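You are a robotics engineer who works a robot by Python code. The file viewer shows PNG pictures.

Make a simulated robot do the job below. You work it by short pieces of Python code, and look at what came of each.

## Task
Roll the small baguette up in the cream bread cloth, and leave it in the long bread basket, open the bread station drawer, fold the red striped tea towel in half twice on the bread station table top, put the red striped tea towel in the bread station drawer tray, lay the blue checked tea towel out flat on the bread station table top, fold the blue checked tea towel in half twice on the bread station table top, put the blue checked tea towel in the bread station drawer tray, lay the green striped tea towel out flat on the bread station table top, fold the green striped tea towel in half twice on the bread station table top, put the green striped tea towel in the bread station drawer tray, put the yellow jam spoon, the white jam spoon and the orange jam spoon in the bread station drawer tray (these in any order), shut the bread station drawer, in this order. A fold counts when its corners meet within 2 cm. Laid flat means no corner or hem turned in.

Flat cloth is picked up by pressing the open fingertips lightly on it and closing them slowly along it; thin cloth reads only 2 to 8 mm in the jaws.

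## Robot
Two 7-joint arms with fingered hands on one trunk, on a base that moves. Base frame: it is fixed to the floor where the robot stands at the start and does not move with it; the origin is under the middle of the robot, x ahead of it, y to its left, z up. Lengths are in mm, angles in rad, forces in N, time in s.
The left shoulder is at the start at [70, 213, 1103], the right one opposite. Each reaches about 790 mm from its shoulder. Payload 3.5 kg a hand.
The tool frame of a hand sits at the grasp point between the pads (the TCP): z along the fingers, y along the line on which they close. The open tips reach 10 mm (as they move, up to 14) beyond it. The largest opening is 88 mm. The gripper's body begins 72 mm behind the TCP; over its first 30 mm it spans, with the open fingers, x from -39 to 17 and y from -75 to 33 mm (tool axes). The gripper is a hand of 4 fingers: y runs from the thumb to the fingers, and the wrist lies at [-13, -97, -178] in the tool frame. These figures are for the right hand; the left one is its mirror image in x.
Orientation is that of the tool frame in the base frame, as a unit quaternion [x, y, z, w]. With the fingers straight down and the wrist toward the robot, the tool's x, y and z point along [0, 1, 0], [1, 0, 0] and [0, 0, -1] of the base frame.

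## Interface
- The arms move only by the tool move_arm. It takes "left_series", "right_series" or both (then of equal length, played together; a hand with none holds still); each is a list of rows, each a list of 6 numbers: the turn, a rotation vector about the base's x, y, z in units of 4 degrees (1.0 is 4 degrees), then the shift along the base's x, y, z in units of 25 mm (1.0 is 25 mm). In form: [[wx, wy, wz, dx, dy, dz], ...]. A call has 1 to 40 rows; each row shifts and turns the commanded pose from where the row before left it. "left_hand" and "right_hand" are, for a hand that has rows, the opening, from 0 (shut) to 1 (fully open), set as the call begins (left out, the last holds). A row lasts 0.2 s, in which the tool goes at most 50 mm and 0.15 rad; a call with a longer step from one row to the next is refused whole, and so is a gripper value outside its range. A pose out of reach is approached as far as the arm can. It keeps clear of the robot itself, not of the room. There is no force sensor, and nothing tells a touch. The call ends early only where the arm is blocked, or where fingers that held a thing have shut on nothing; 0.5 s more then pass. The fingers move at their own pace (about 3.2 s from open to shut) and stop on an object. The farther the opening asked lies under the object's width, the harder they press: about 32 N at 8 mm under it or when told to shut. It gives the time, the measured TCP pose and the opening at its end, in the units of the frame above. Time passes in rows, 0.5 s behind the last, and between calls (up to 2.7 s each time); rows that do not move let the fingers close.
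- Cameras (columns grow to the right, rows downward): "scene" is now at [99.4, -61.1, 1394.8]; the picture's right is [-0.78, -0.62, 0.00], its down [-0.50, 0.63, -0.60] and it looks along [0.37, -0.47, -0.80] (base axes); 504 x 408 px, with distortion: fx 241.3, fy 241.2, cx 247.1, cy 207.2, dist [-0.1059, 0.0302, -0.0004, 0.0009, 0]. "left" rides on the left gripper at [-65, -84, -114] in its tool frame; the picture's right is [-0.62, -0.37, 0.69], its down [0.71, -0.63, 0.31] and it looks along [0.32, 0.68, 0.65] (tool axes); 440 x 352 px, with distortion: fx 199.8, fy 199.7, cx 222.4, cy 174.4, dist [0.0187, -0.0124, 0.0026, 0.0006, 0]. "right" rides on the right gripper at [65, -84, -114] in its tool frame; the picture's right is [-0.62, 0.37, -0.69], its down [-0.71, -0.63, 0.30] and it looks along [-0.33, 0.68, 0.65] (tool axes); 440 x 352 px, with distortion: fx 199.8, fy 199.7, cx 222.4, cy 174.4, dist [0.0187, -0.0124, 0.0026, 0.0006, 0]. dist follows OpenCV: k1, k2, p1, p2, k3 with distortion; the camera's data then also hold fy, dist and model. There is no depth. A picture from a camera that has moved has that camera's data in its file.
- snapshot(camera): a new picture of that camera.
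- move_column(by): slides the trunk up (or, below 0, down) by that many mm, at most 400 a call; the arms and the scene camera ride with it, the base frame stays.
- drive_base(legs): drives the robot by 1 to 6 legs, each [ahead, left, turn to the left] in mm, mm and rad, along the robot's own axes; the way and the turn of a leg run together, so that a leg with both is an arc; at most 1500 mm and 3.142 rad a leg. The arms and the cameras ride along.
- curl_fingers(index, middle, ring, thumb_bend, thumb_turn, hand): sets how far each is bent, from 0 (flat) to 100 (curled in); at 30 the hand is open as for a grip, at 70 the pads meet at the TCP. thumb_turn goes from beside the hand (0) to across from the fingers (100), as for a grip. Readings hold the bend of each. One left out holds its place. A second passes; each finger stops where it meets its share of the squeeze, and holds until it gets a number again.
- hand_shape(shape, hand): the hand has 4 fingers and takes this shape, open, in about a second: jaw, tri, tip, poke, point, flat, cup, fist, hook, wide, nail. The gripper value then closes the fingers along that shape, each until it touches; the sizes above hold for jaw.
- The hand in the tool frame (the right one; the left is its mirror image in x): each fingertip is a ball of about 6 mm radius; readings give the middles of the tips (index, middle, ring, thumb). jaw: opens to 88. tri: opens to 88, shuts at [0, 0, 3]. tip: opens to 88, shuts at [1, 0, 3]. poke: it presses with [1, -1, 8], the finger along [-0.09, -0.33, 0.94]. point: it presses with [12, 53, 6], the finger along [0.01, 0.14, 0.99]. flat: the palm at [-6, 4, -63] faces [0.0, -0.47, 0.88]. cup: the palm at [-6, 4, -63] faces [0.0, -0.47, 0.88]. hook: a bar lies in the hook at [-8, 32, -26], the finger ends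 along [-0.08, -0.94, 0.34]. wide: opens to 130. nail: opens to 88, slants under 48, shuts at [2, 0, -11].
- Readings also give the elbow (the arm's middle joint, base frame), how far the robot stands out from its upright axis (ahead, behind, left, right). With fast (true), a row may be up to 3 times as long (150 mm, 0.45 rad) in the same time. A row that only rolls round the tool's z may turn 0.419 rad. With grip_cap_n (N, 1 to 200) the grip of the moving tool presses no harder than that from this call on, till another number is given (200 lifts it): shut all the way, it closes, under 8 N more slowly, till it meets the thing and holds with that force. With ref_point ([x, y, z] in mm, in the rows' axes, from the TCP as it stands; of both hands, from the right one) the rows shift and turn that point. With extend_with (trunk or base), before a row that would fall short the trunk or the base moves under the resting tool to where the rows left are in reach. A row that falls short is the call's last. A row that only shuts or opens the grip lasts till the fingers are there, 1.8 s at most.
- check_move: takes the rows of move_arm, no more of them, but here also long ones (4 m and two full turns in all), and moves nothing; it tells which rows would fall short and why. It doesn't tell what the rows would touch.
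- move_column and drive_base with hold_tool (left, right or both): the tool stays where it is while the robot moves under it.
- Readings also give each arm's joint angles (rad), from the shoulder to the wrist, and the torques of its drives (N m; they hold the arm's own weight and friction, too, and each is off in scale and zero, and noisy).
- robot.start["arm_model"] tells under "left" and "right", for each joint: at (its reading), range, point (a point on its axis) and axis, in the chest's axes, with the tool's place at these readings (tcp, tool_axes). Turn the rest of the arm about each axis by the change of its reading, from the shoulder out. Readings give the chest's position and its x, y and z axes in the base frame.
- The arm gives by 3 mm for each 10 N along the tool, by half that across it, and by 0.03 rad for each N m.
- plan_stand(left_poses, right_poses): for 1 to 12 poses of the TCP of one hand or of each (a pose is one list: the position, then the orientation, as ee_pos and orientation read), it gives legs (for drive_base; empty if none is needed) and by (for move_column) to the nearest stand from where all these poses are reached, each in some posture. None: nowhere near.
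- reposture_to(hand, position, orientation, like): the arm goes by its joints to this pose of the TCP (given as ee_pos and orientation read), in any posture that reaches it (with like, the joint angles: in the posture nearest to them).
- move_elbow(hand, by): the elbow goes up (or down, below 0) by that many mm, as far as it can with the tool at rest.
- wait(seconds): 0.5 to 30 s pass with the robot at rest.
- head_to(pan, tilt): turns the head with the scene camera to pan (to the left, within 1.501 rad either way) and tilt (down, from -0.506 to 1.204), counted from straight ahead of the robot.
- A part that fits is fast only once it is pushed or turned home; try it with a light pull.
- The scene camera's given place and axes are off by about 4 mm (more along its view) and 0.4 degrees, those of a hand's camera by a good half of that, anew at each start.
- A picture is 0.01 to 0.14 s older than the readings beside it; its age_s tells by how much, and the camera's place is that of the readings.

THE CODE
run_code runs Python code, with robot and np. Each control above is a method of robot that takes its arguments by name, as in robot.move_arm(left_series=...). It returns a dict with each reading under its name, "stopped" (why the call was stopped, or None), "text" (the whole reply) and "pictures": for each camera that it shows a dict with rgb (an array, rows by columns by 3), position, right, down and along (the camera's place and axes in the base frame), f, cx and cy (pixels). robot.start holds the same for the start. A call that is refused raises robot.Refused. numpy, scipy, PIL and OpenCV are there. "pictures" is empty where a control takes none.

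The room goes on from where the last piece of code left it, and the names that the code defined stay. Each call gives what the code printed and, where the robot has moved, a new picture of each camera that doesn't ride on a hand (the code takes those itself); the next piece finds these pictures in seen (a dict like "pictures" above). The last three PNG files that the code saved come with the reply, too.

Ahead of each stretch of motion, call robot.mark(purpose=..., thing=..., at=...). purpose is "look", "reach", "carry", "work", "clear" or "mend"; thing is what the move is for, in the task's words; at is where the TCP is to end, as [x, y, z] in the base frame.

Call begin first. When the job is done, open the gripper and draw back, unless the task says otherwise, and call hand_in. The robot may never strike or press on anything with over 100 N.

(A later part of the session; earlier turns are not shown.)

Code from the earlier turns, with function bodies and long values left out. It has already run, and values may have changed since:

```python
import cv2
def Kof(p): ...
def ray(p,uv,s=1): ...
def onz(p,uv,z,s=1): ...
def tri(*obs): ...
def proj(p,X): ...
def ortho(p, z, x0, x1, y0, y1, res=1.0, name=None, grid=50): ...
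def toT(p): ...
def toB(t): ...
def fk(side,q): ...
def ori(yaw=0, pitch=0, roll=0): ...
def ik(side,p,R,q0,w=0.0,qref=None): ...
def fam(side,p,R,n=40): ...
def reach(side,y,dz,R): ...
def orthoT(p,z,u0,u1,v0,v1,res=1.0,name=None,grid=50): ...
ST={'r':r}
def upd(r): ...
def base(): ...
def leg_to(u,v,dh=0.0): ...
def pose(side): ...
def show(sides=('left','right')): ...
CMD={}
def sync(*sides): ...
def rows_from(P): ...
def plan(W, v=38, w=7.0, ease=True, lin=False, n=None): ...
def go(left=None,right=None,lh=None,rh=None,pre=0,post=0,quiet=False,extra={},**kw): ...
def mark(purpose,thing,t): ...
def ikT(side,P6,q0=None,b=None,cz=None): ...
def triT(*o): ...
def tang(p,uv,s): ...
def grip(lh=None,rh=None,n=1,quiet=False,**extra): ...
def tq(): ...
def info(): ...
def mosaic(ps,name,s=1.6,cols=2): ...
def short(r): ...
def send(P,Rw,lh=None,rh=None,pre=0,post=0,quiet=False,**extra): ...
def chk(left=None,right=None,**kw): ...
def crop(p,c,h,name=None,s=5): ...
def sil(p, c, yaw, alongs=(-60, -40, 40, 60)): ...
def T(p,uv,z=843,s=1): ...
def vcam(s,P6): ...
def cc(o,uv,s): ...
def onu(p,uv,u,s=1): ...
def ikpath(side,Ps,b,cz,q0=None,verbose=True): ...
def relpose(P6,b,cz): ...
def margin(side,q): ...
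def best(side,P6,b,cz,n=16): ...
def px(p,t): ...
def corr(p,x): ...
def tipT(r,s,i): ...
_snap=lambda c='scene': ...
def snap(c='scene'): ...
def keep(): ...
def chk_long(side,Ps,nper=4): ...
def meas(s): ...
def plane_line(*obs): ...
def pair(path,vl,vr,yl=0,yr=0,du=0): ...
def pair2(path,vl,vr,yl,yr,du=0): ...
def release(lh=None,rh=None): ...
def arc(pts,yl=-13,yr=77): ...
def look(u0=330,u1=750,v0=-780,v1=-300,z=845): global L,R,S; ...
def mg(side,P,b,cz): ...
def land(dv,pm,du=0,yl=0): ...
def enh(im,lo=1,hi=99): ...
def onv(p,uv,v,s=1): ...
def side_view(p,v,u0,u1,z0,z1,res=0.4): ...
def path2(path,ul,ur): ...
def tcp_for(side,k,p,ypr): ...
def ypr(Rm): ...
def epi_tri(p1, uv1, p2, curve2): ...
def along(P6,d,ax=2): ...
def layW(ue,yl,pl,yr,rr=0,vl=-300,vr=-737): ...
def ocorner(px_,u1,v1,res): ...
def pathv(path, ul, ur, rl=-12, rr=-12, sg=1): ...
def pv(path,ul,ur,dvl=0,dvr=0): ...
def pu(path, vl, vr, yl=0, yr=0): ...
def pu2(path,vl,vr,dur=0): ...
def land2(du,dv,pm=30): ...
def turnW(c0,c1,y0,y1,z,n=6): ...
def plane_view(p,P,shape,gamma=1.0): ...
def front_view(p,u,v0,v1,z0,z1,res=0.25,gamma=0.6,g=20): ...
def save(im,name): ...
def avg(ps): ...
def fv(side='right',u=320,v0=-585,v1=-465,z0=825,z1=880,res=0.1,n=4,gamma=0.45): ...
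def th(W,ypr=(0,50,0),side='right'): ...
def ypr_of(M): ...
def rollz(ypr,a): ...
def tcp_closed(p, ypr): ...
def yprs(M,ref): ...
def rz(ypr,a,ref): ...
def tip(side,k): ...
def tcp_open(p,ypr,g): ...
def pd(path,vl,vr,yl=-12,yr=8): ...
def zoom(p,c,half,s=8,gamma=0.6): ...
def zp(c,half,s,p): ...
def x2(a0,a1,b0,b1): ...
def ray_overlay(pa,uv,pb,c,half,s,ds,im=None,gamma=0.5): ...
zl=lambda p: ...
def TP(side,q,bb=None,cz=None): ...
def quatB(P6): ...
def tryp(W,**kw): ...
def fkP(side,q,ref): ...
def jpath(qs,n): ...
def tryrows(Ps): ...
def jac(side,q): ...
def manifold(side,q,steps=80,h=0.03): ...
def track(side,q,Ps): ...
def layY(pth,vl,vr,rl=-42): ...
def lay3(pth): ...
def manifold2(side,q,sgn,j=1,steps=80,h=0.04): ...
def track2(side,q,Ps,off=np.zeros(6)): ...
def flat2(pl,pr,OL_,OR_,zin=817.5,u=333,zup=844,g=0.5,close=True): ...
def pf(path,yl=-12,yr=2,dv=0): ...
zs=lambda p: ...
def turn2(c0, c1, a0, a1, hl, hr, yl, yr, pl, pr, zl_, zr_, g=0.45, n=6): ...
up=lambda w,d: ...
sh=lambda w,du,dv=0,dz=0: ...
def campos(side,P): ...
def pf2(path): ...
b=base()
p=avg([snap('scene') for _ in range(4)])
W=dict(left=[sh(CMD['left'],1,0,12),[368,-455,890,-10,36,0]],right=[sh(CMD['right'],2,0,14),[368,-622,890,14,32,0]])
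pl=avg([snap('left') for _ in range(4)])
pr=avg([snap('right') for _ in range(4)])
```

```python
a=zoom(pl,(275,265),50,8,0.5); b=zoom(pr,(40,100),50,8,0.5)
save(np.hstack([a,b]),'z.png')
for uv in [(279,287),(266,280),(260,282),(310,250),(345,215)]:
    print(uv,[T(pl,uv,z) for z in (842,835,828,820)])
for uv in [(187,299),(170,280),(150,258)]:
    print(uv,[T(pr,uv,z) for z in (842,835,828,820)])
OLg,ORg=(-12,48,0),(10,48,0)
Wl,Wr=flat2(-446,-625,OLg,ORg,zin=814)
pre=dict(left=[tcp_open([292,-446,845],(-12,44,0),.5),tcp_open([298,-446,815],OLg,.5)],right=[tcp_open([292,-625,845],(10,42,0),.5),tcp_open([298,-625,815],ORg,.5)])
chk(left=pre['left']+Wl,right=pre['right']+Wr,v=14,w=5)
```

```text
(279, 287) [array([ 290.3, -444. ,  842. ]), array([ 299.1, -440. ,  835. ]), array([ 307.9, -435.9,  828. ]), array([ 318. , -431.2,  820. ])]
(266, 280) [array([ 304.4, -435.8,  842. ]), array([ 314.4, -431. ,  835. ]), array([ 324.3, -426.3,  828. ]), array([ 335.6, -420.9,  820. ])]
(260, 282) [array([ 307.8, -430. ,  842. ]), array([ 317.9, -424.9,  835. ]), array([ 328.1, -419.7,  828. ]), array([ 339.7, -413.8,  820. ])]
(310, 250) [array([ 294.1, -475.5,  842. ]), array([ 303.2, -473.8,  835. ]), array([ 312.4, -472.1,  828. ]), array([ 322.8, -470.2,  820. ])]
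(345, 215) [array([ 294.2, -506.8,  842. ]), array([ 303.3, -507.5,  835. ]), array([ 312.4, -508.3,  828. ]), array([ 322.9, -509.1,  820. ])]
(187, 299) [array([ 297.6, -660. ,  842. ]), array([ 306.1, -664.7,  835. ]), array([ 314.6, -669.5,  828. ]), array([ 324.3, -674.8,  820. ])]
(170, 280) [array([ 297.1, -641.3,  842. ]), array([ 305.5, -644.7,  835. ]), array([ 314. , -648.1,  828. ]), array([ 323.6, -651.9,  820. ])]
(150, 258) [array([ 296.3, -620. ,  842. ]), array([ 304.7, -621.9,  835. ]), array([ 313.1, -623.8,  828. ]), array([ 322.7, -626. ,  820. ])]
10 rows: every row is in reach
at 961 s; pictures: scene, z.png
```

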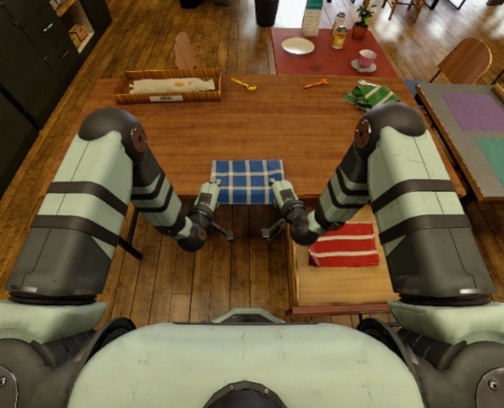

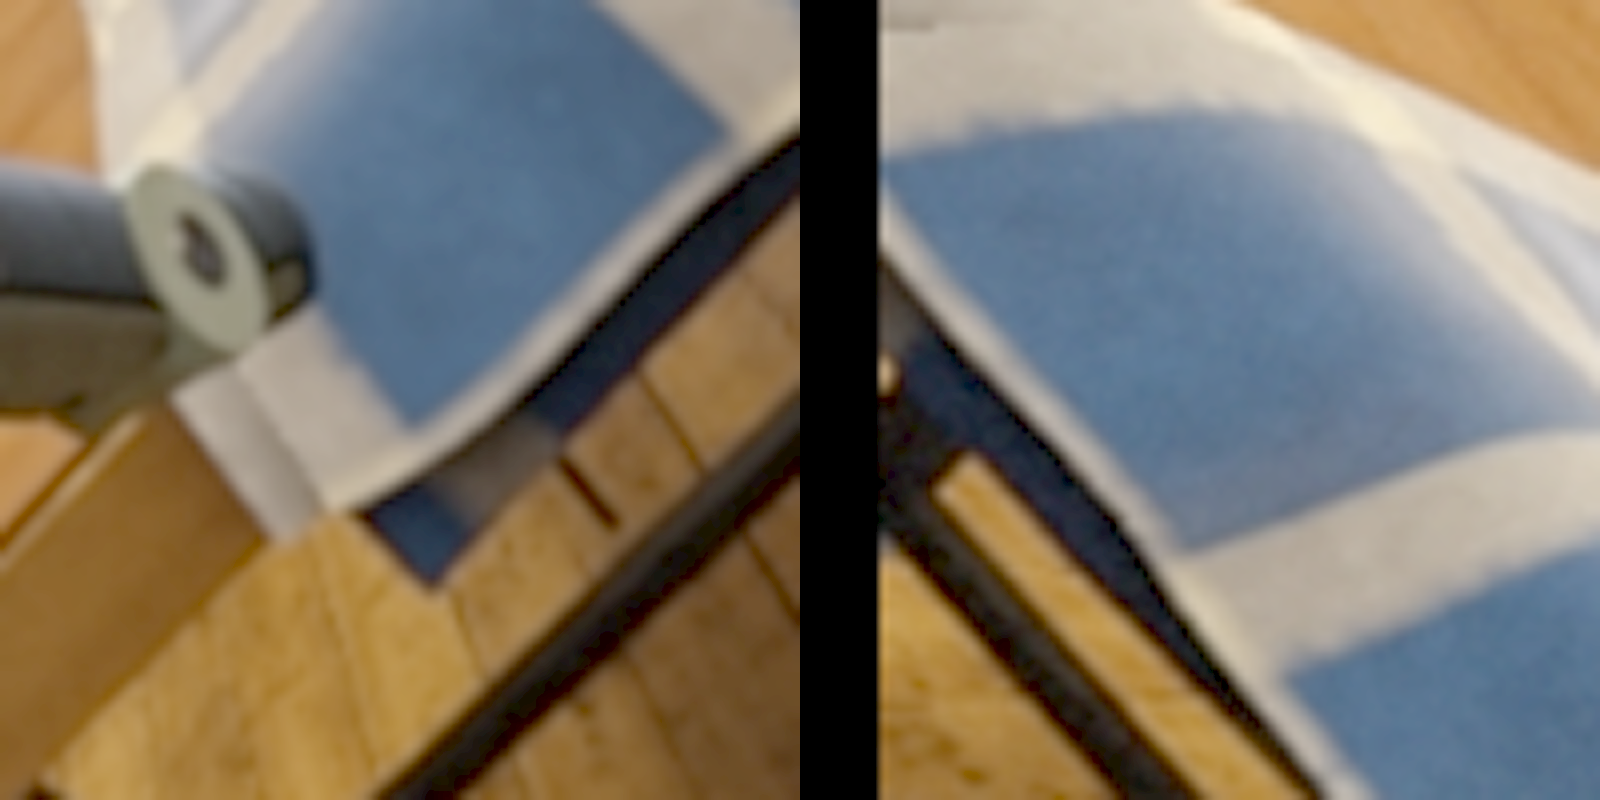

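```python
vl,vr=-445,-625
Wl,Wr=flat2(vl,vr,OLg,ORg,zin=809)
pre=dict(left=[tcp_open([292,vl,845],(-12,44,0),.5),tcp_open([297,vl,809],OLg,.5)],right=[tcp_open([292,vr,845],(10,42,0),.5),tcp_open([297,vr,809],ORg,.5)])
if chk(left=pre['left']+Wl,right=pre['right']+Wr,v=14,w=5):
    mark('reach','blue checked tea towel',Wl[-1])
    go(**pre,v=14,w=5)
    print(tip('left',3),tip('right',3))
    pl2=avg([snap('left') for _ in range(4)]); pr2=avg([snap('right') for _ in range(4)])
    save(np.hstack([cv2.resize((255*(q['rgb']/255.)**0.5).astype(np.uint8),None,fx=2,fy=2,interpolation=cv2.INTER_CUBIC) for q in (pl2,pr2)]),'h.png')
    save(np.vstack([front_view(pl2,320,-560,-400,795,865,res=0.15,gamma=0.5),front_view(pr2,320,-690,-530,795,865,res=0.15,gamma=0.5)]),'f.png')
```

```text
11 rows: every row is in reach
t 962.6 stopped None base [-187.55 -540.55   -0.  ] chest z 1221.9
  left [ 314.  -448.3  830.9] ypr [-12.1  47.8  -0.1] gap 44.1 bend [50.0, 93.0, 95.0, 50.0, 100.0] elbow [ 161. -407. 1167.] q [ 1.48 -0.28 -0.14  1.72 -0.47  1.73 -0.34]
  right [ 314.  -621.8  831.5] ypr [10.4 48.  -0.3] gap 44.1 bend [50.0, 93.0, 95.0, 50.0, 100.0] elbow [ 158. -676. 1160.] q [ 1.45 -0.28 -0.13  1.68 -0.68  1.74 -0.56]
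   err left [ 0.5  0.2 -0.6 -0.1 -0.2 -0.1]
   err right [ 0.4  0.2  0.   0.4 -0.  -0.3]
[ 296.32 -444.67  808.5 ] [ 295.9  -624.45  809.09]
at 963 s; pictures: scene, h.png, f.png
```

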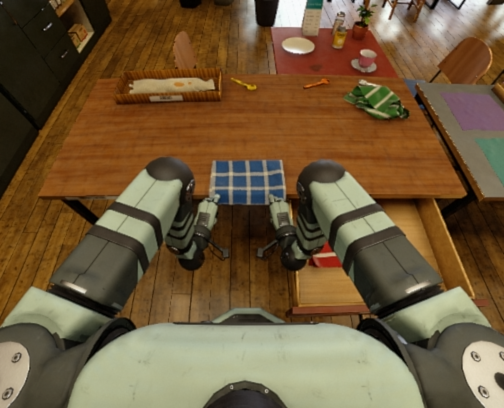

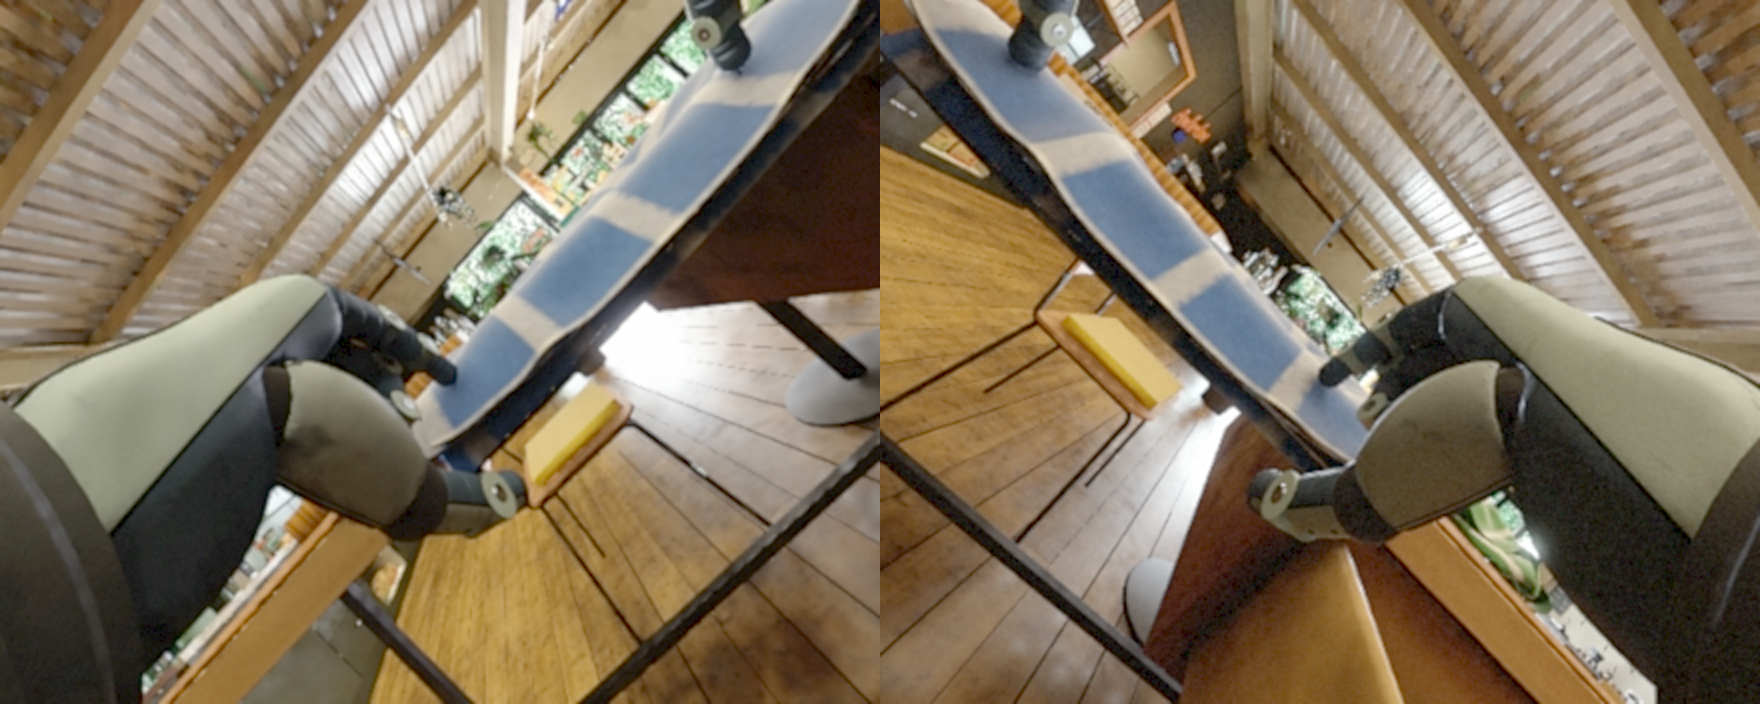

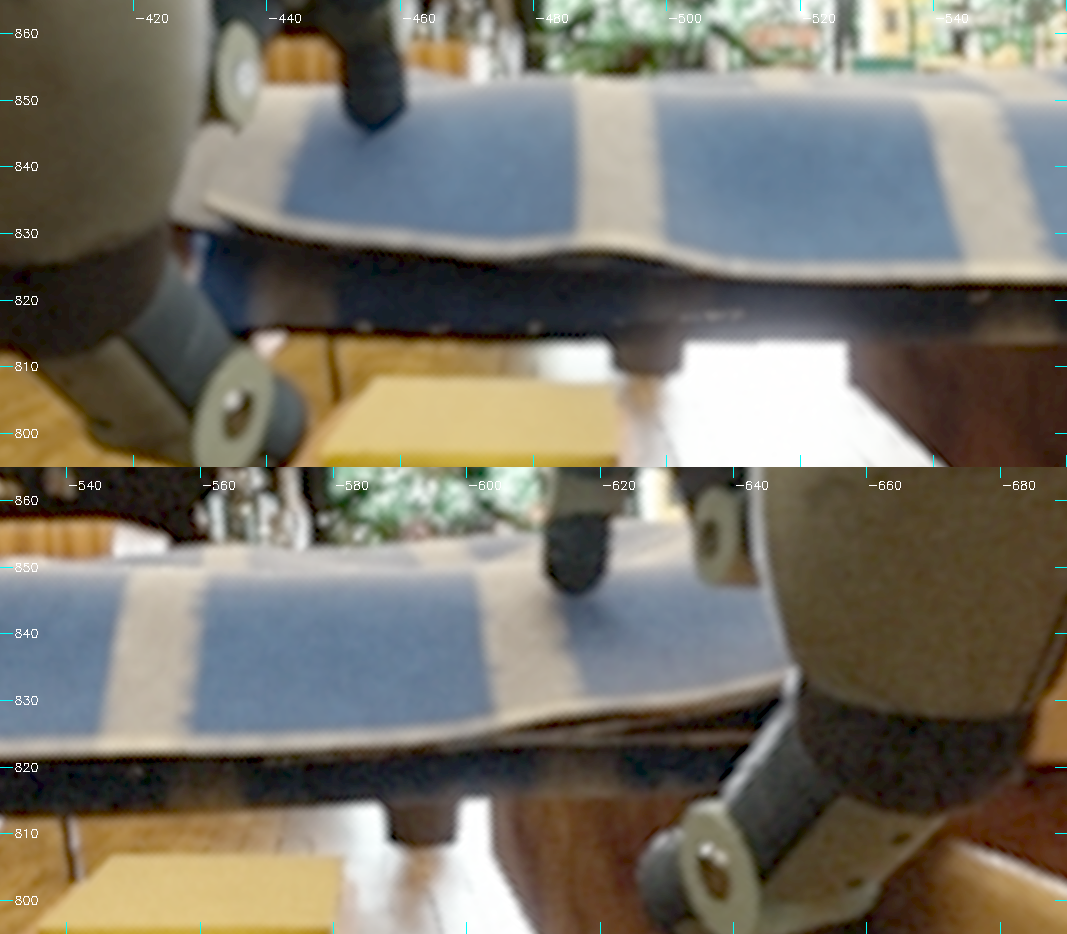

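```python
g=0.75
pth=[(303,804),(325,803),(343,804),(337,812),(331,823),(330,834),(330,843)]
Wl=[tcp_open([u,vl,z],OLg,g) for u,z in pth]; Wr=[tcp_open([u,vr,z],ORg,g) for u,z in pth]
if chk(left=Wl,right=Wr,v=8):
    go(left=Wl[:1],right=Wr[:1],lh=g,rh=g,n=5,quiet=True)
    print(tip('left',3),tip('right',3),tip('left',0),tip('right',0))
    go(left=Wl[1:],right=Wr[1:],v=8)
    print(tip('left',3),tip('right',3),tip('left',0),tip('right',0))
    pl2=avg([snap('left') for _ in range(4)]); pr2=avg([snap('right') for _ in range(4)])
    save(np.hstack([cv2.resize((255*(q['rgb']/255.)**0.5).astype(np.uint8),None,fx=2,fy=2,interpolation=cv2.INTER_CUBIC) for q in (pl2,pr2)]),'h.png')
    save(np.hstack([zoom(pl2,(265,235),60,7,0.5),zoom(pr2,(180,235),60,7,0.5)]),'z.png')
```

```text
14 rows: every row is in reach
[ 302.79 -444.63  802.89] [ 303.41 -624.59  802.23] [ 356.21 -455.36  860.26] [ 354.62 -615.44  859.82]
t 967.2 stopped None base [-187.55 -540.55   -0.  ] chest z 1221.9
  left [ 354.6 -449.8  872.9] ypr [-12.2  47.7   0.1] gap 65.1 bend [40.0, 93.0, 95.0, 39.0, 100.0] elbow [ 168. -397. 1212.] q [ 1.63 -0.24 -0.1   1.75 -0.47  1.61 -0.36]
  right [ 354.7 -620.   874.3] ypr [10.1 47.9 -0.1] gap 67.2 bend [40.0, 93.0, 95.0, 39.0, 100.0] elbow [ 168. -695. 1205.] q [ 1.61 -0.21 -0.04  1.72 -0.67  1.61 -0.61]
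   err left [ 0.9  0.3 -0.8 -0.2 -0.3  0.1]
   err right [ 0.8  0.8  0.6  0.1 -0.1 -0.1]
[ 329.27 -444.8   842.04] [ 330.65 -624.2   842.33] [ 382.8  -455.66  899.29] [ 381.89 -615.24  899.92]
at 967 s; pictures: scene, h.png, z.png
```

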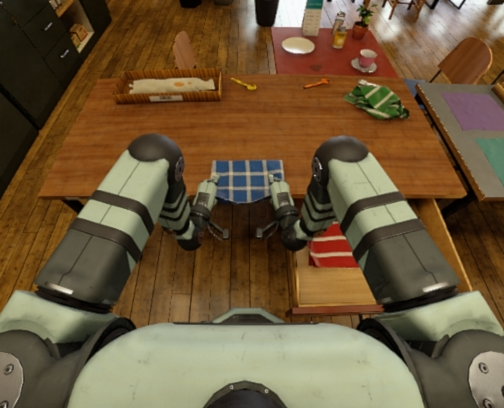

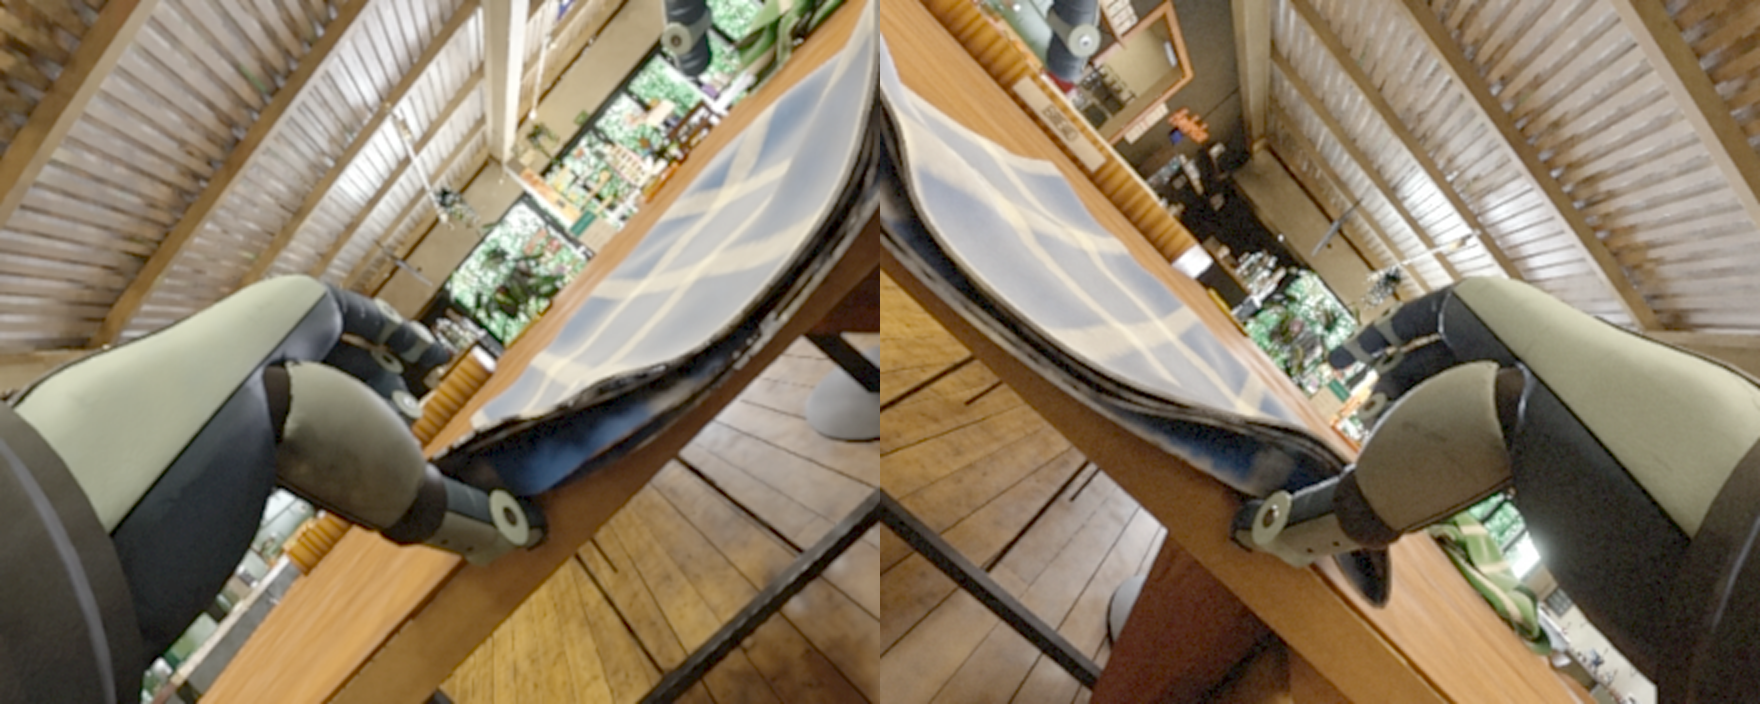

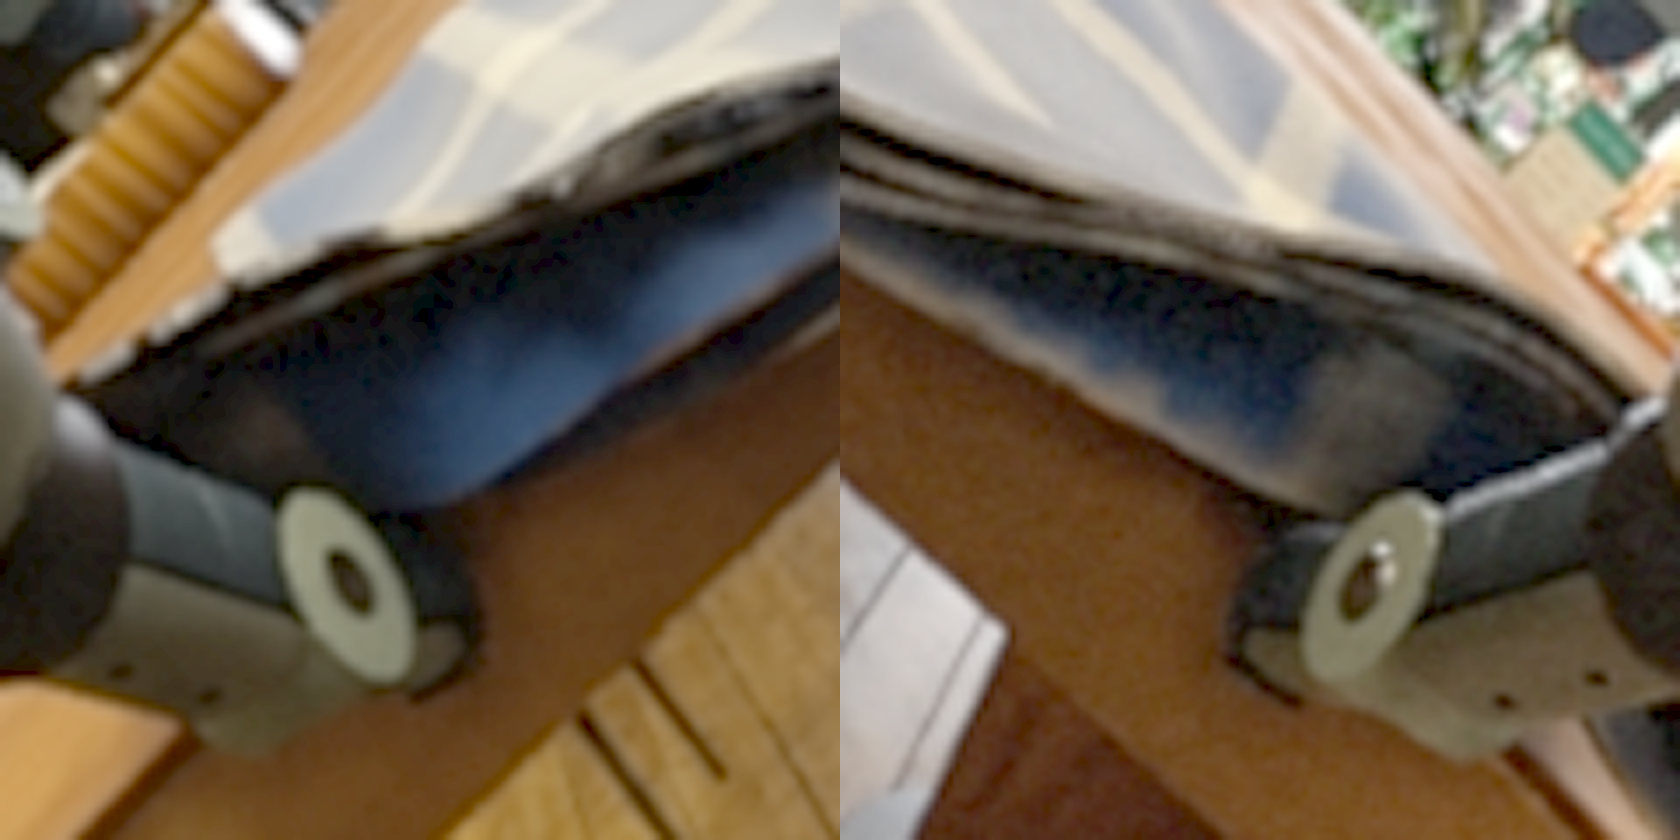

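```python
Cl=tcp_closed([331,vl,846],OLg); Cr=tcp_closed([331,vr,846],ORg)
# 4 layers: the thumb ends about 3 mm short of the shut place
Cl=list(np.array(Cl)+np.r_[ori(*OLg)@np.array([0,2.5,0]),0,0,0]); Cr=list(np.array(Cr)+np.r_[ori(*ORg)@np.array([0,2.5,0]),0,0,0])
go(left=[Cl],right=[Cr],lh=0,rh=0,n=11,post=4,extra=dict(grip_cap_n=12))
print(tip('left',3),tip('right',3),tip('left',0),tip('right',0))
pl2=avg([snap('left') for _ in range(4)]); pr2=avg([snap('right') for _ in range(4)])
save(np.hstack([zoom(pl2,(250,215),70,6,0.5),zoom(pr2,(195,215),70,6,0.5)]),'z.png')
```

```text
t 970.7 stopped None base [-187.55 -540.55   -0.  ] chest z 1222.1
  left [ 335.1 -445.5  854.8] ypr [-12.2  48.1   0. ] gap 0.0 bend [66.0, 96.0, 98.0, 70.0, 100.0] elbow [ 165. -404. 1191.] q [ 1.56 -0.27 -0.13  1.75 -0.47  1.68 -0.33]
  right [ 333.9 -624.1  854.9] ypr [10.2 48.  -0. ] gap 0.0 bend [69.0, 96.0, 97.0, 70.0, 100.0] elbow [ 164. -684. 1185.] q [ 1.54 -0.25 -0.1   1.72 -0.66  1.68 -0.56]
   err left [ 1.4  0.1  0.5 -0.2  0.1  0. ]
   err right [ 0.2  0.4  0.6  0.2  0.  -0. ]
[ 330.18 -443.69  845.74] [ 329.   -625.23  844.37] [ 341.38 -447.44  856.43] [ 338.26 -621.73  855.78]
at 971 s; pictures: scene, z.png
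```

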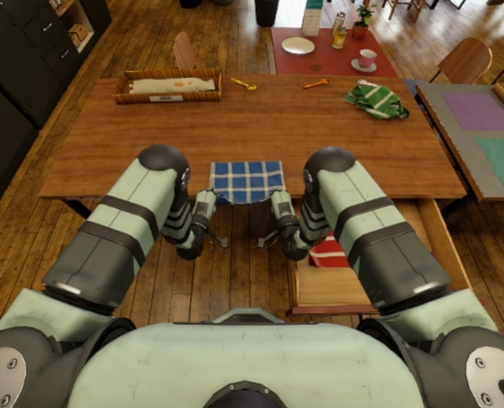

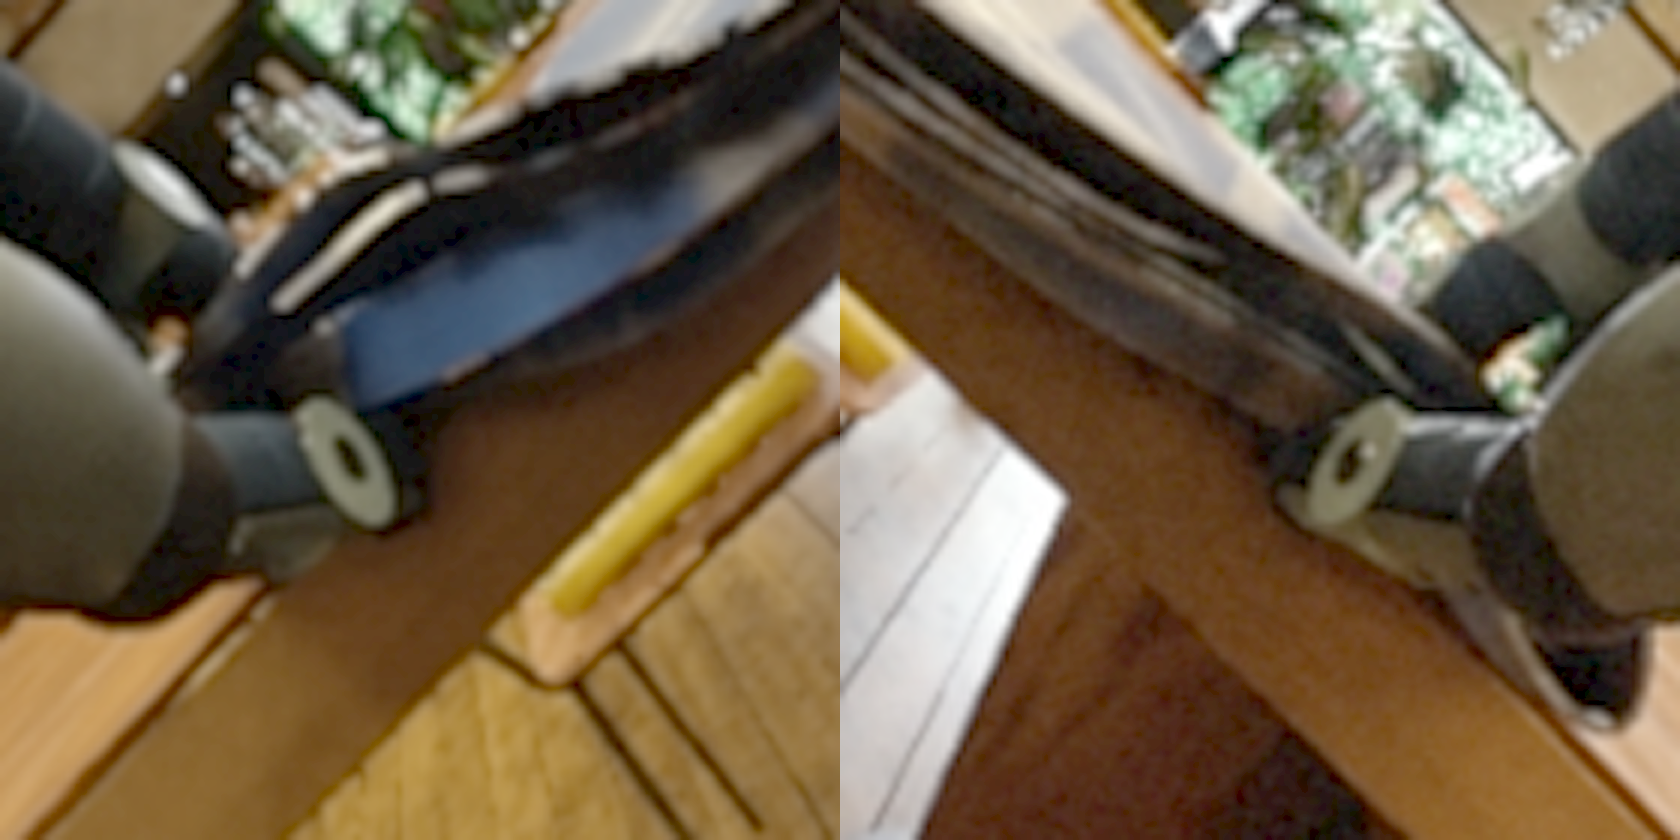

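```python
vl,vr=-446,-624
pth=[(338,875,44),(350,925,34),(368,985,24),(378,1040,17)]
W=pd(pth,vl,vr,-12,10)
if chk(**W,v=22,w=5):
    mark('carry','blue checked tea towel',[378,vl,1040])
    go(**W,v=22,w=5)
    print(tip('left',3),tip('right',3),tip('left',0),tip('right',0))
    pl2=avg([snap('left') for _ in range(4)]); pr2=avg([snap('right') for _ in range(4)])
    save(np.hstack([cv2.resize((255*(q['rgb']/255.)**0.5).astype(np.uint8),None,fx=2,fy=2,interpolation=cv2.INTER_CUBIC) for q in (pl2,pr2)]),'h.png')
    p=avg([snap('scene') for _ in range(4)]); save(zoom(p,(250,190),70,6),'z.png')
```

```text
10 rows: every row is in reach
t 973.2 stopped None base [-187.55 -540.55   -0.  ] chest z 1222.5
  left [ 380.  -445.9 1038.8] ypr [-12.   16.9  -0.2] gap 0.0 bend [67.0, 100.0, 100.0, 70.0, 100.0] elbow [ 109. -247. 1391.] q [ 2.29  0.34  0.62  1.99  0.44  0.53 -0.32]
  right [ 378.7 -623.8 1039.3] ypr [ 9.9 17.  -0.1] gap 0.0 bend [69.0, 100.0, 100.0, 69.0, 100.0] elbow [ 134. -890. 1288.] q [ 1.85  0.57  1.29  1.94  0.95  0.69 -0.51]
   err left [ 2.   0.1 -1.2  0.  -0.1 -0.2]
   err right [ 0.7  0.2 -0.7 -0.1  0.  -0.1]
[ 371.94 -443.11 1032.76] [ 369.17 -625.7  1032.87] [ 386.22 -447.77 1036.89] [ 382.88 -621.47 1037.64]
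at 974 s; pictures: scene, h.png, z.png
```

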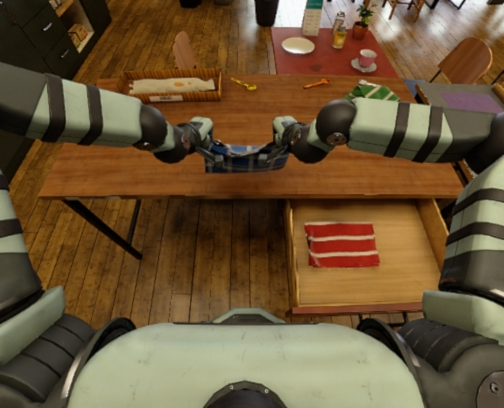

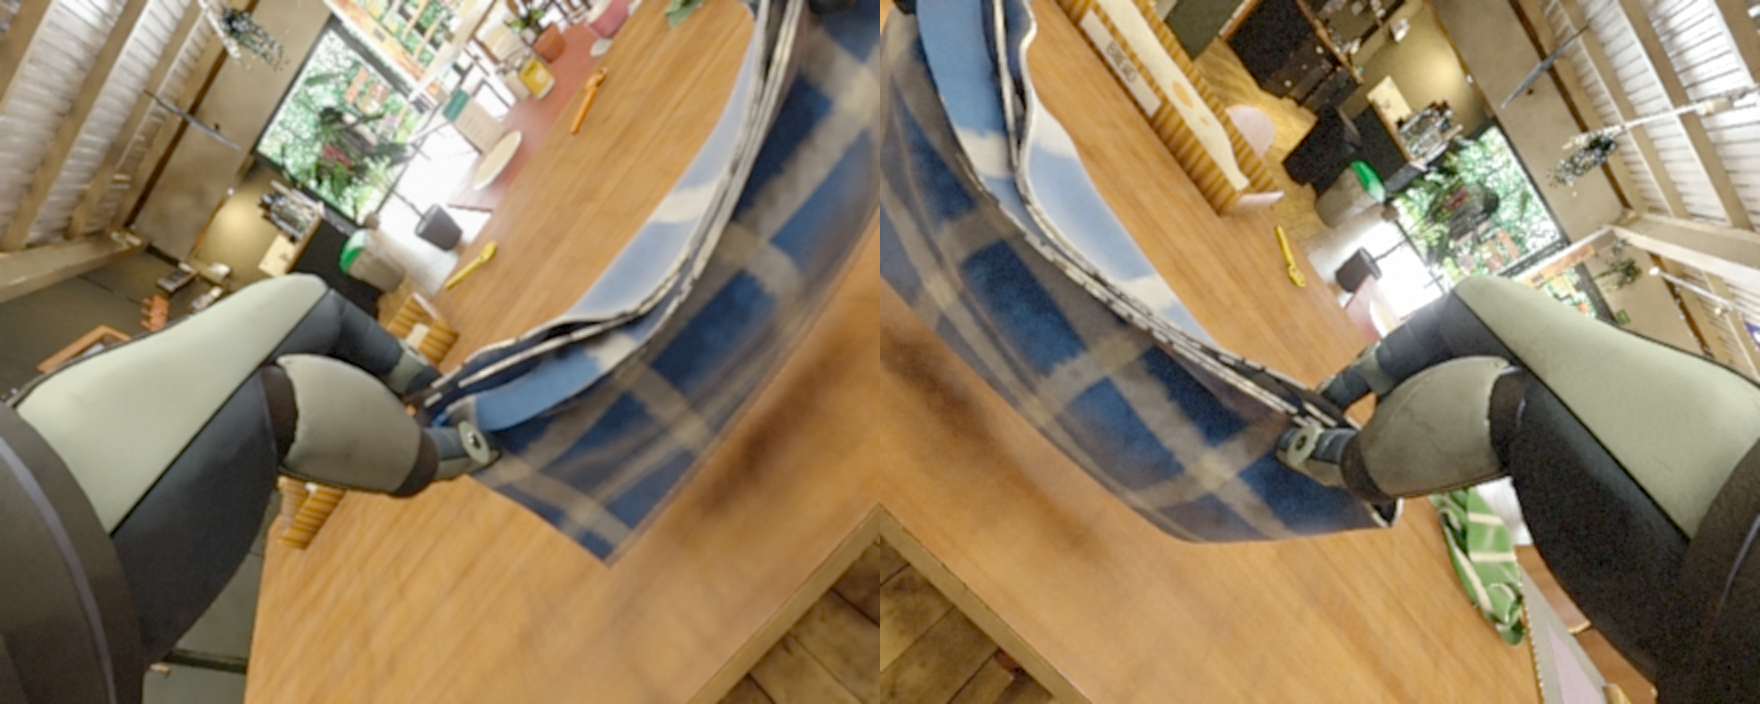

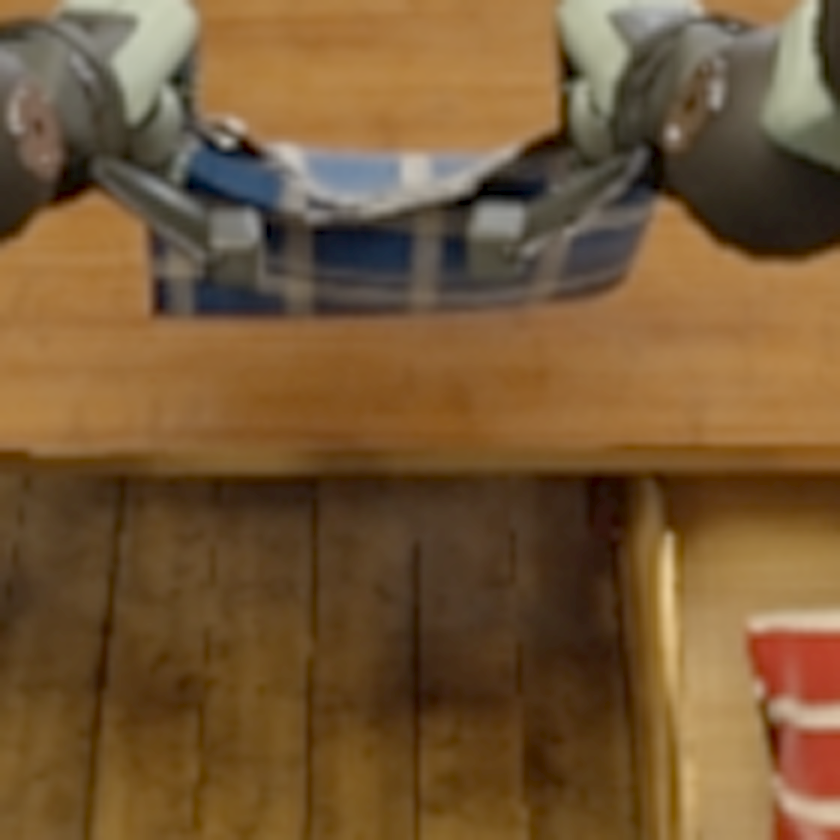

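```python
mark('carry','blue checked tea towel',[310,-776,1040])
upd(robot.drive_base(legs=[leg_to(-256,-871)])); sync(); show()
p=avg([snap('scene') for _ in range(4)])
o=orthoT(p,720,0,400,-1250,-660,0.6,'o.png',50)
pl2=avg([snap('left') for _ in range(4)]); pr2=avg([snap('right') for _ in range(4)])
save(np.hstack([cv2.resize((255*(q['rgb']/255.)**0.5).astype(np.uint8),None,fx=2,fy=2,interpolation=cv2.INTER_CUBIC) for q in (pl2,pr2)]),'h.png')
```

```text
t 977.2 stopped None base [-256.38 -863.52   -0.  ] chest z 1222.3
  left [ 311.2 -770.5 1039.3] ypr [-12.2  17.   -0.1] gap 0.0 bend [67.0, 100.0, 100.0, 70.0, 100.0] elbow [  42. -571. 1392.] q [ 2.29  0.34  0.61  1.99  0.44  0.53 -0.32]
  right [ 310.  -948.8 1039.6] ypr [ 9.7 17.  -0. ] gap 0.0 bend [69.0, 100.0, 100.0, 69.0, 100.0] elbow [   64. -1215.  1288.] q [ 1.85  0.57  1.29  1.94  0.95  0.69 -0.51]
at 977 s; pictures: scene, o.png, h.png
```

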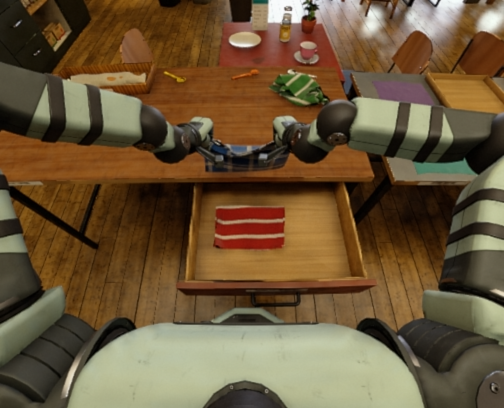

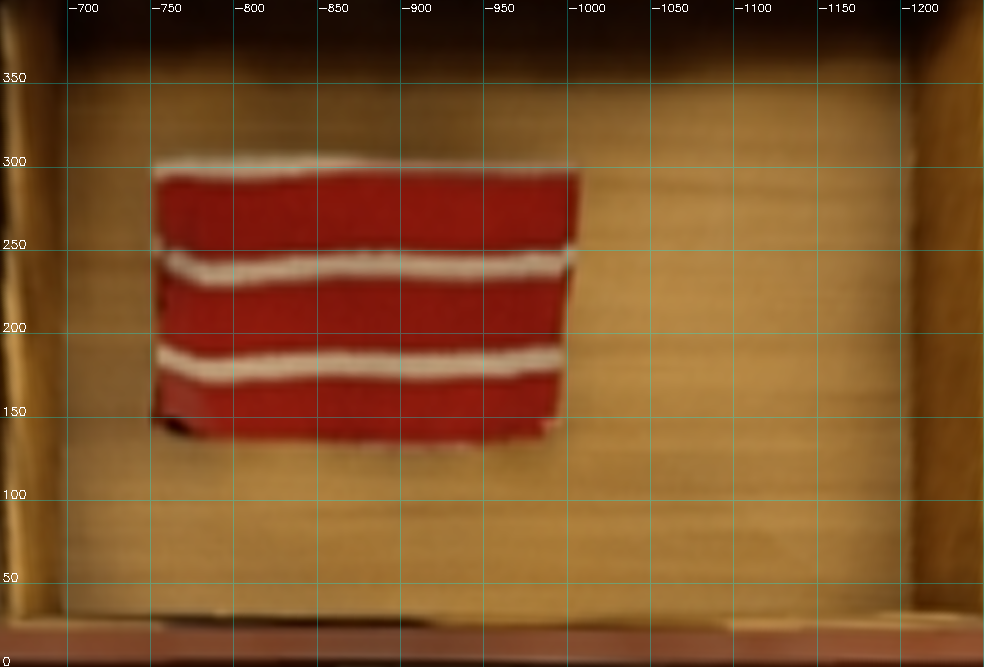

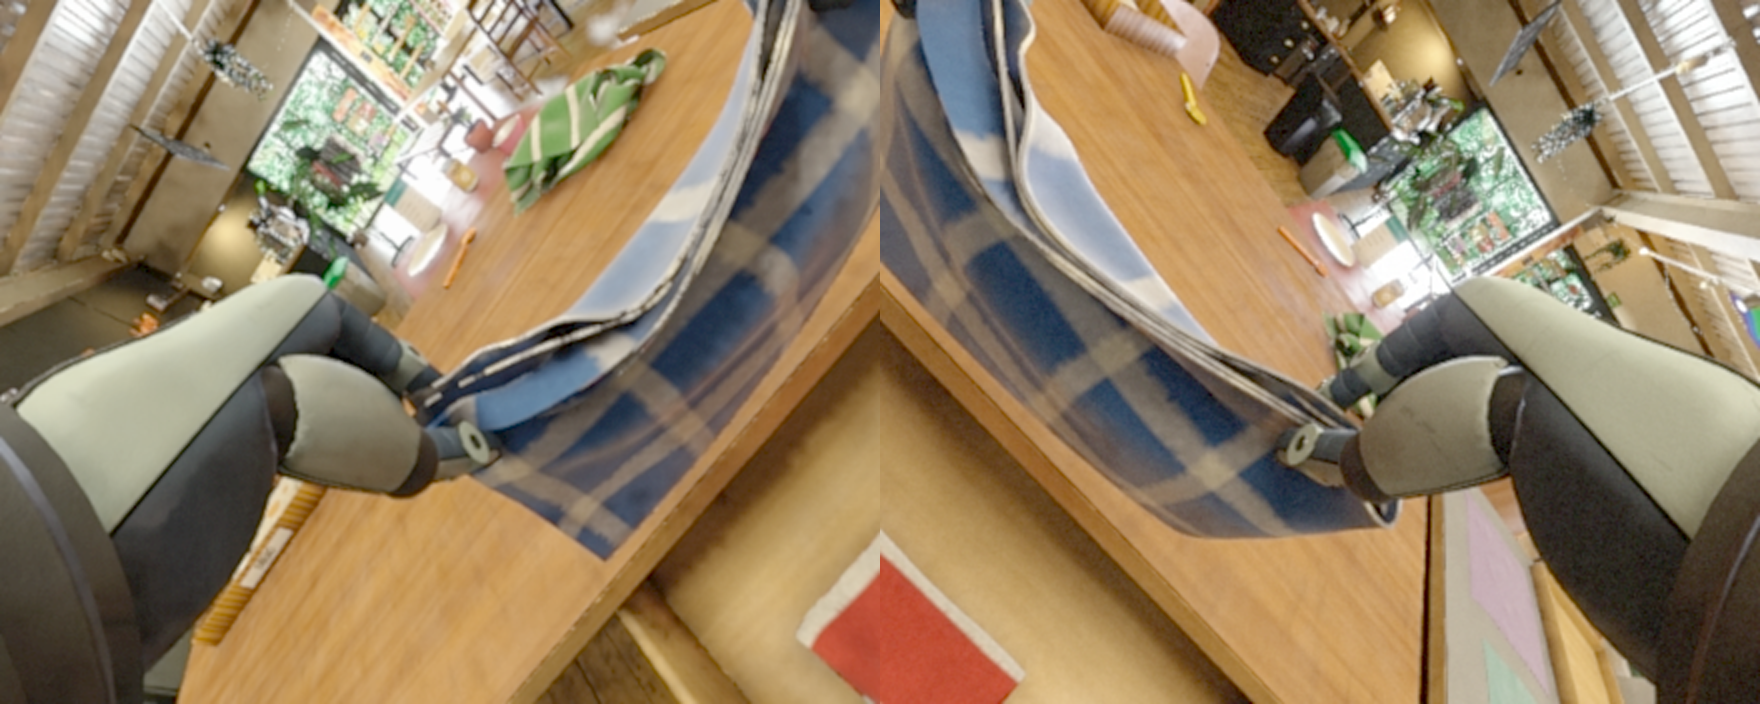

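```python
save(zoom(p,(250,160),55,8),'z.png')
print(triT((pl2,(305,280),1),(p,(206.5,170.5),1)))
print(triT((pr2,(160,269),1),(p,(283,167),1)))
vl,vr=-776,-957
pth=[(292,985,14),(284,925,11),(290,893,10),(296,876,10),(288,855,11),(262,822,12),(218,778,14),(180,746,15)]
W=pd(pth,vl,vr,-12,10)
chk(**W,v=22,w=5)
```

```text
(array([ 291.1, -752.4,  949.6]), [0.3, 0.3])
(array([ 315.4, -978.6,  936.9]), [3.4, 3.4])
17 rows: every row is in reach
at 977 s; pictures: scene, z.png
```

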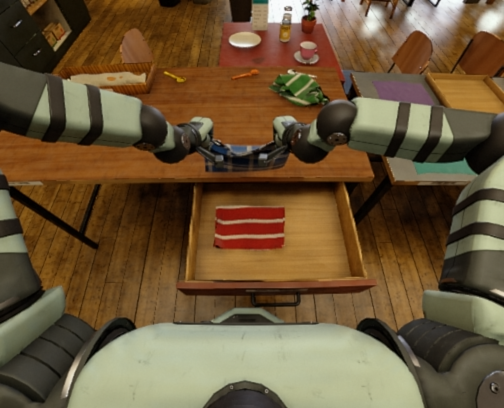

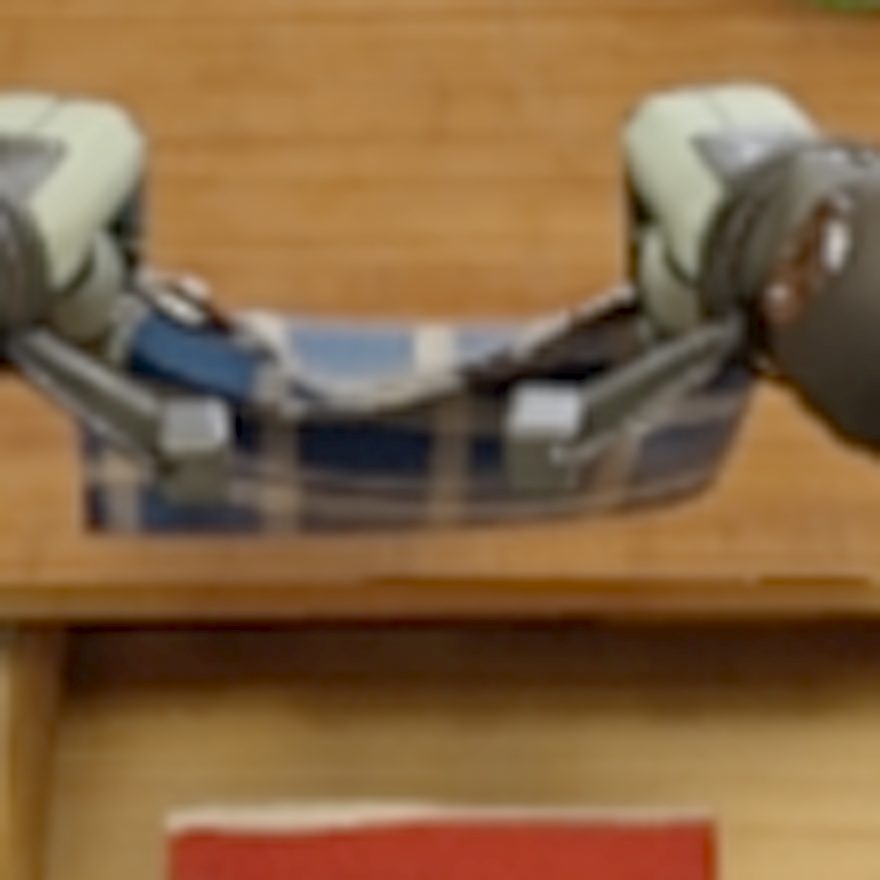

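```python
for z in (950,920,890): print(z,T(pl2,(305,280),z),T(p,(205.8,171.8),z),'|',T(pr2,(160,269),z),T(p,(283,167),z))
print(toT(pl2['position']),toT(pr2['position']),toT(p['position']))
def bright(q,s=3,g=0.45): return cv2.resize((255*(q['rgb']/255.)**g).astype(np.uint8),None,fx=s,fy=s,interpolation=cv2.INTER_CUBIC)
save(np.hstack([zoom(pl2,(320,190),120,4,0.45),zoom(pr2,(130,190),120,4,0.45)]),'h.png')
save(np.vstack([front_view(pl2,315,-1010,-730,870,1070,res=0.4,gamma=0.45),front_view(pr2,315,-1010,-730,870,1070,res=0.4,gamma=0.45),front_view(p,315,-1010,-730,870,1070,res=0.4,gamma=0.45)]),'f.png')
```

```text
950 [ 291.1 -752.3  950. ] [ 285.8 -751.1  950. ] | [ 310.1 -975.2  950. ] [ 300.7 -974.6  950. ]
920 [ 309.1 -742.5  920. ] [ 309.  -744.9  920. ] | [ 331.2 -987.6  920. ] [ 324.8 -980.5  920. ]
890 [ 327.1 -732.8  890. ] [ 332.2 -738.6  890. ] | [  352.4 -1000.    890. ] [ 348.8 -986.3  890. ]
[ 186.52 -808.87 1124.  ] [ 187.53 -903.51 1123.7 ] [-141.79 -866.17 1502.28]
at 977 s; pictures: h.png, f.png
```

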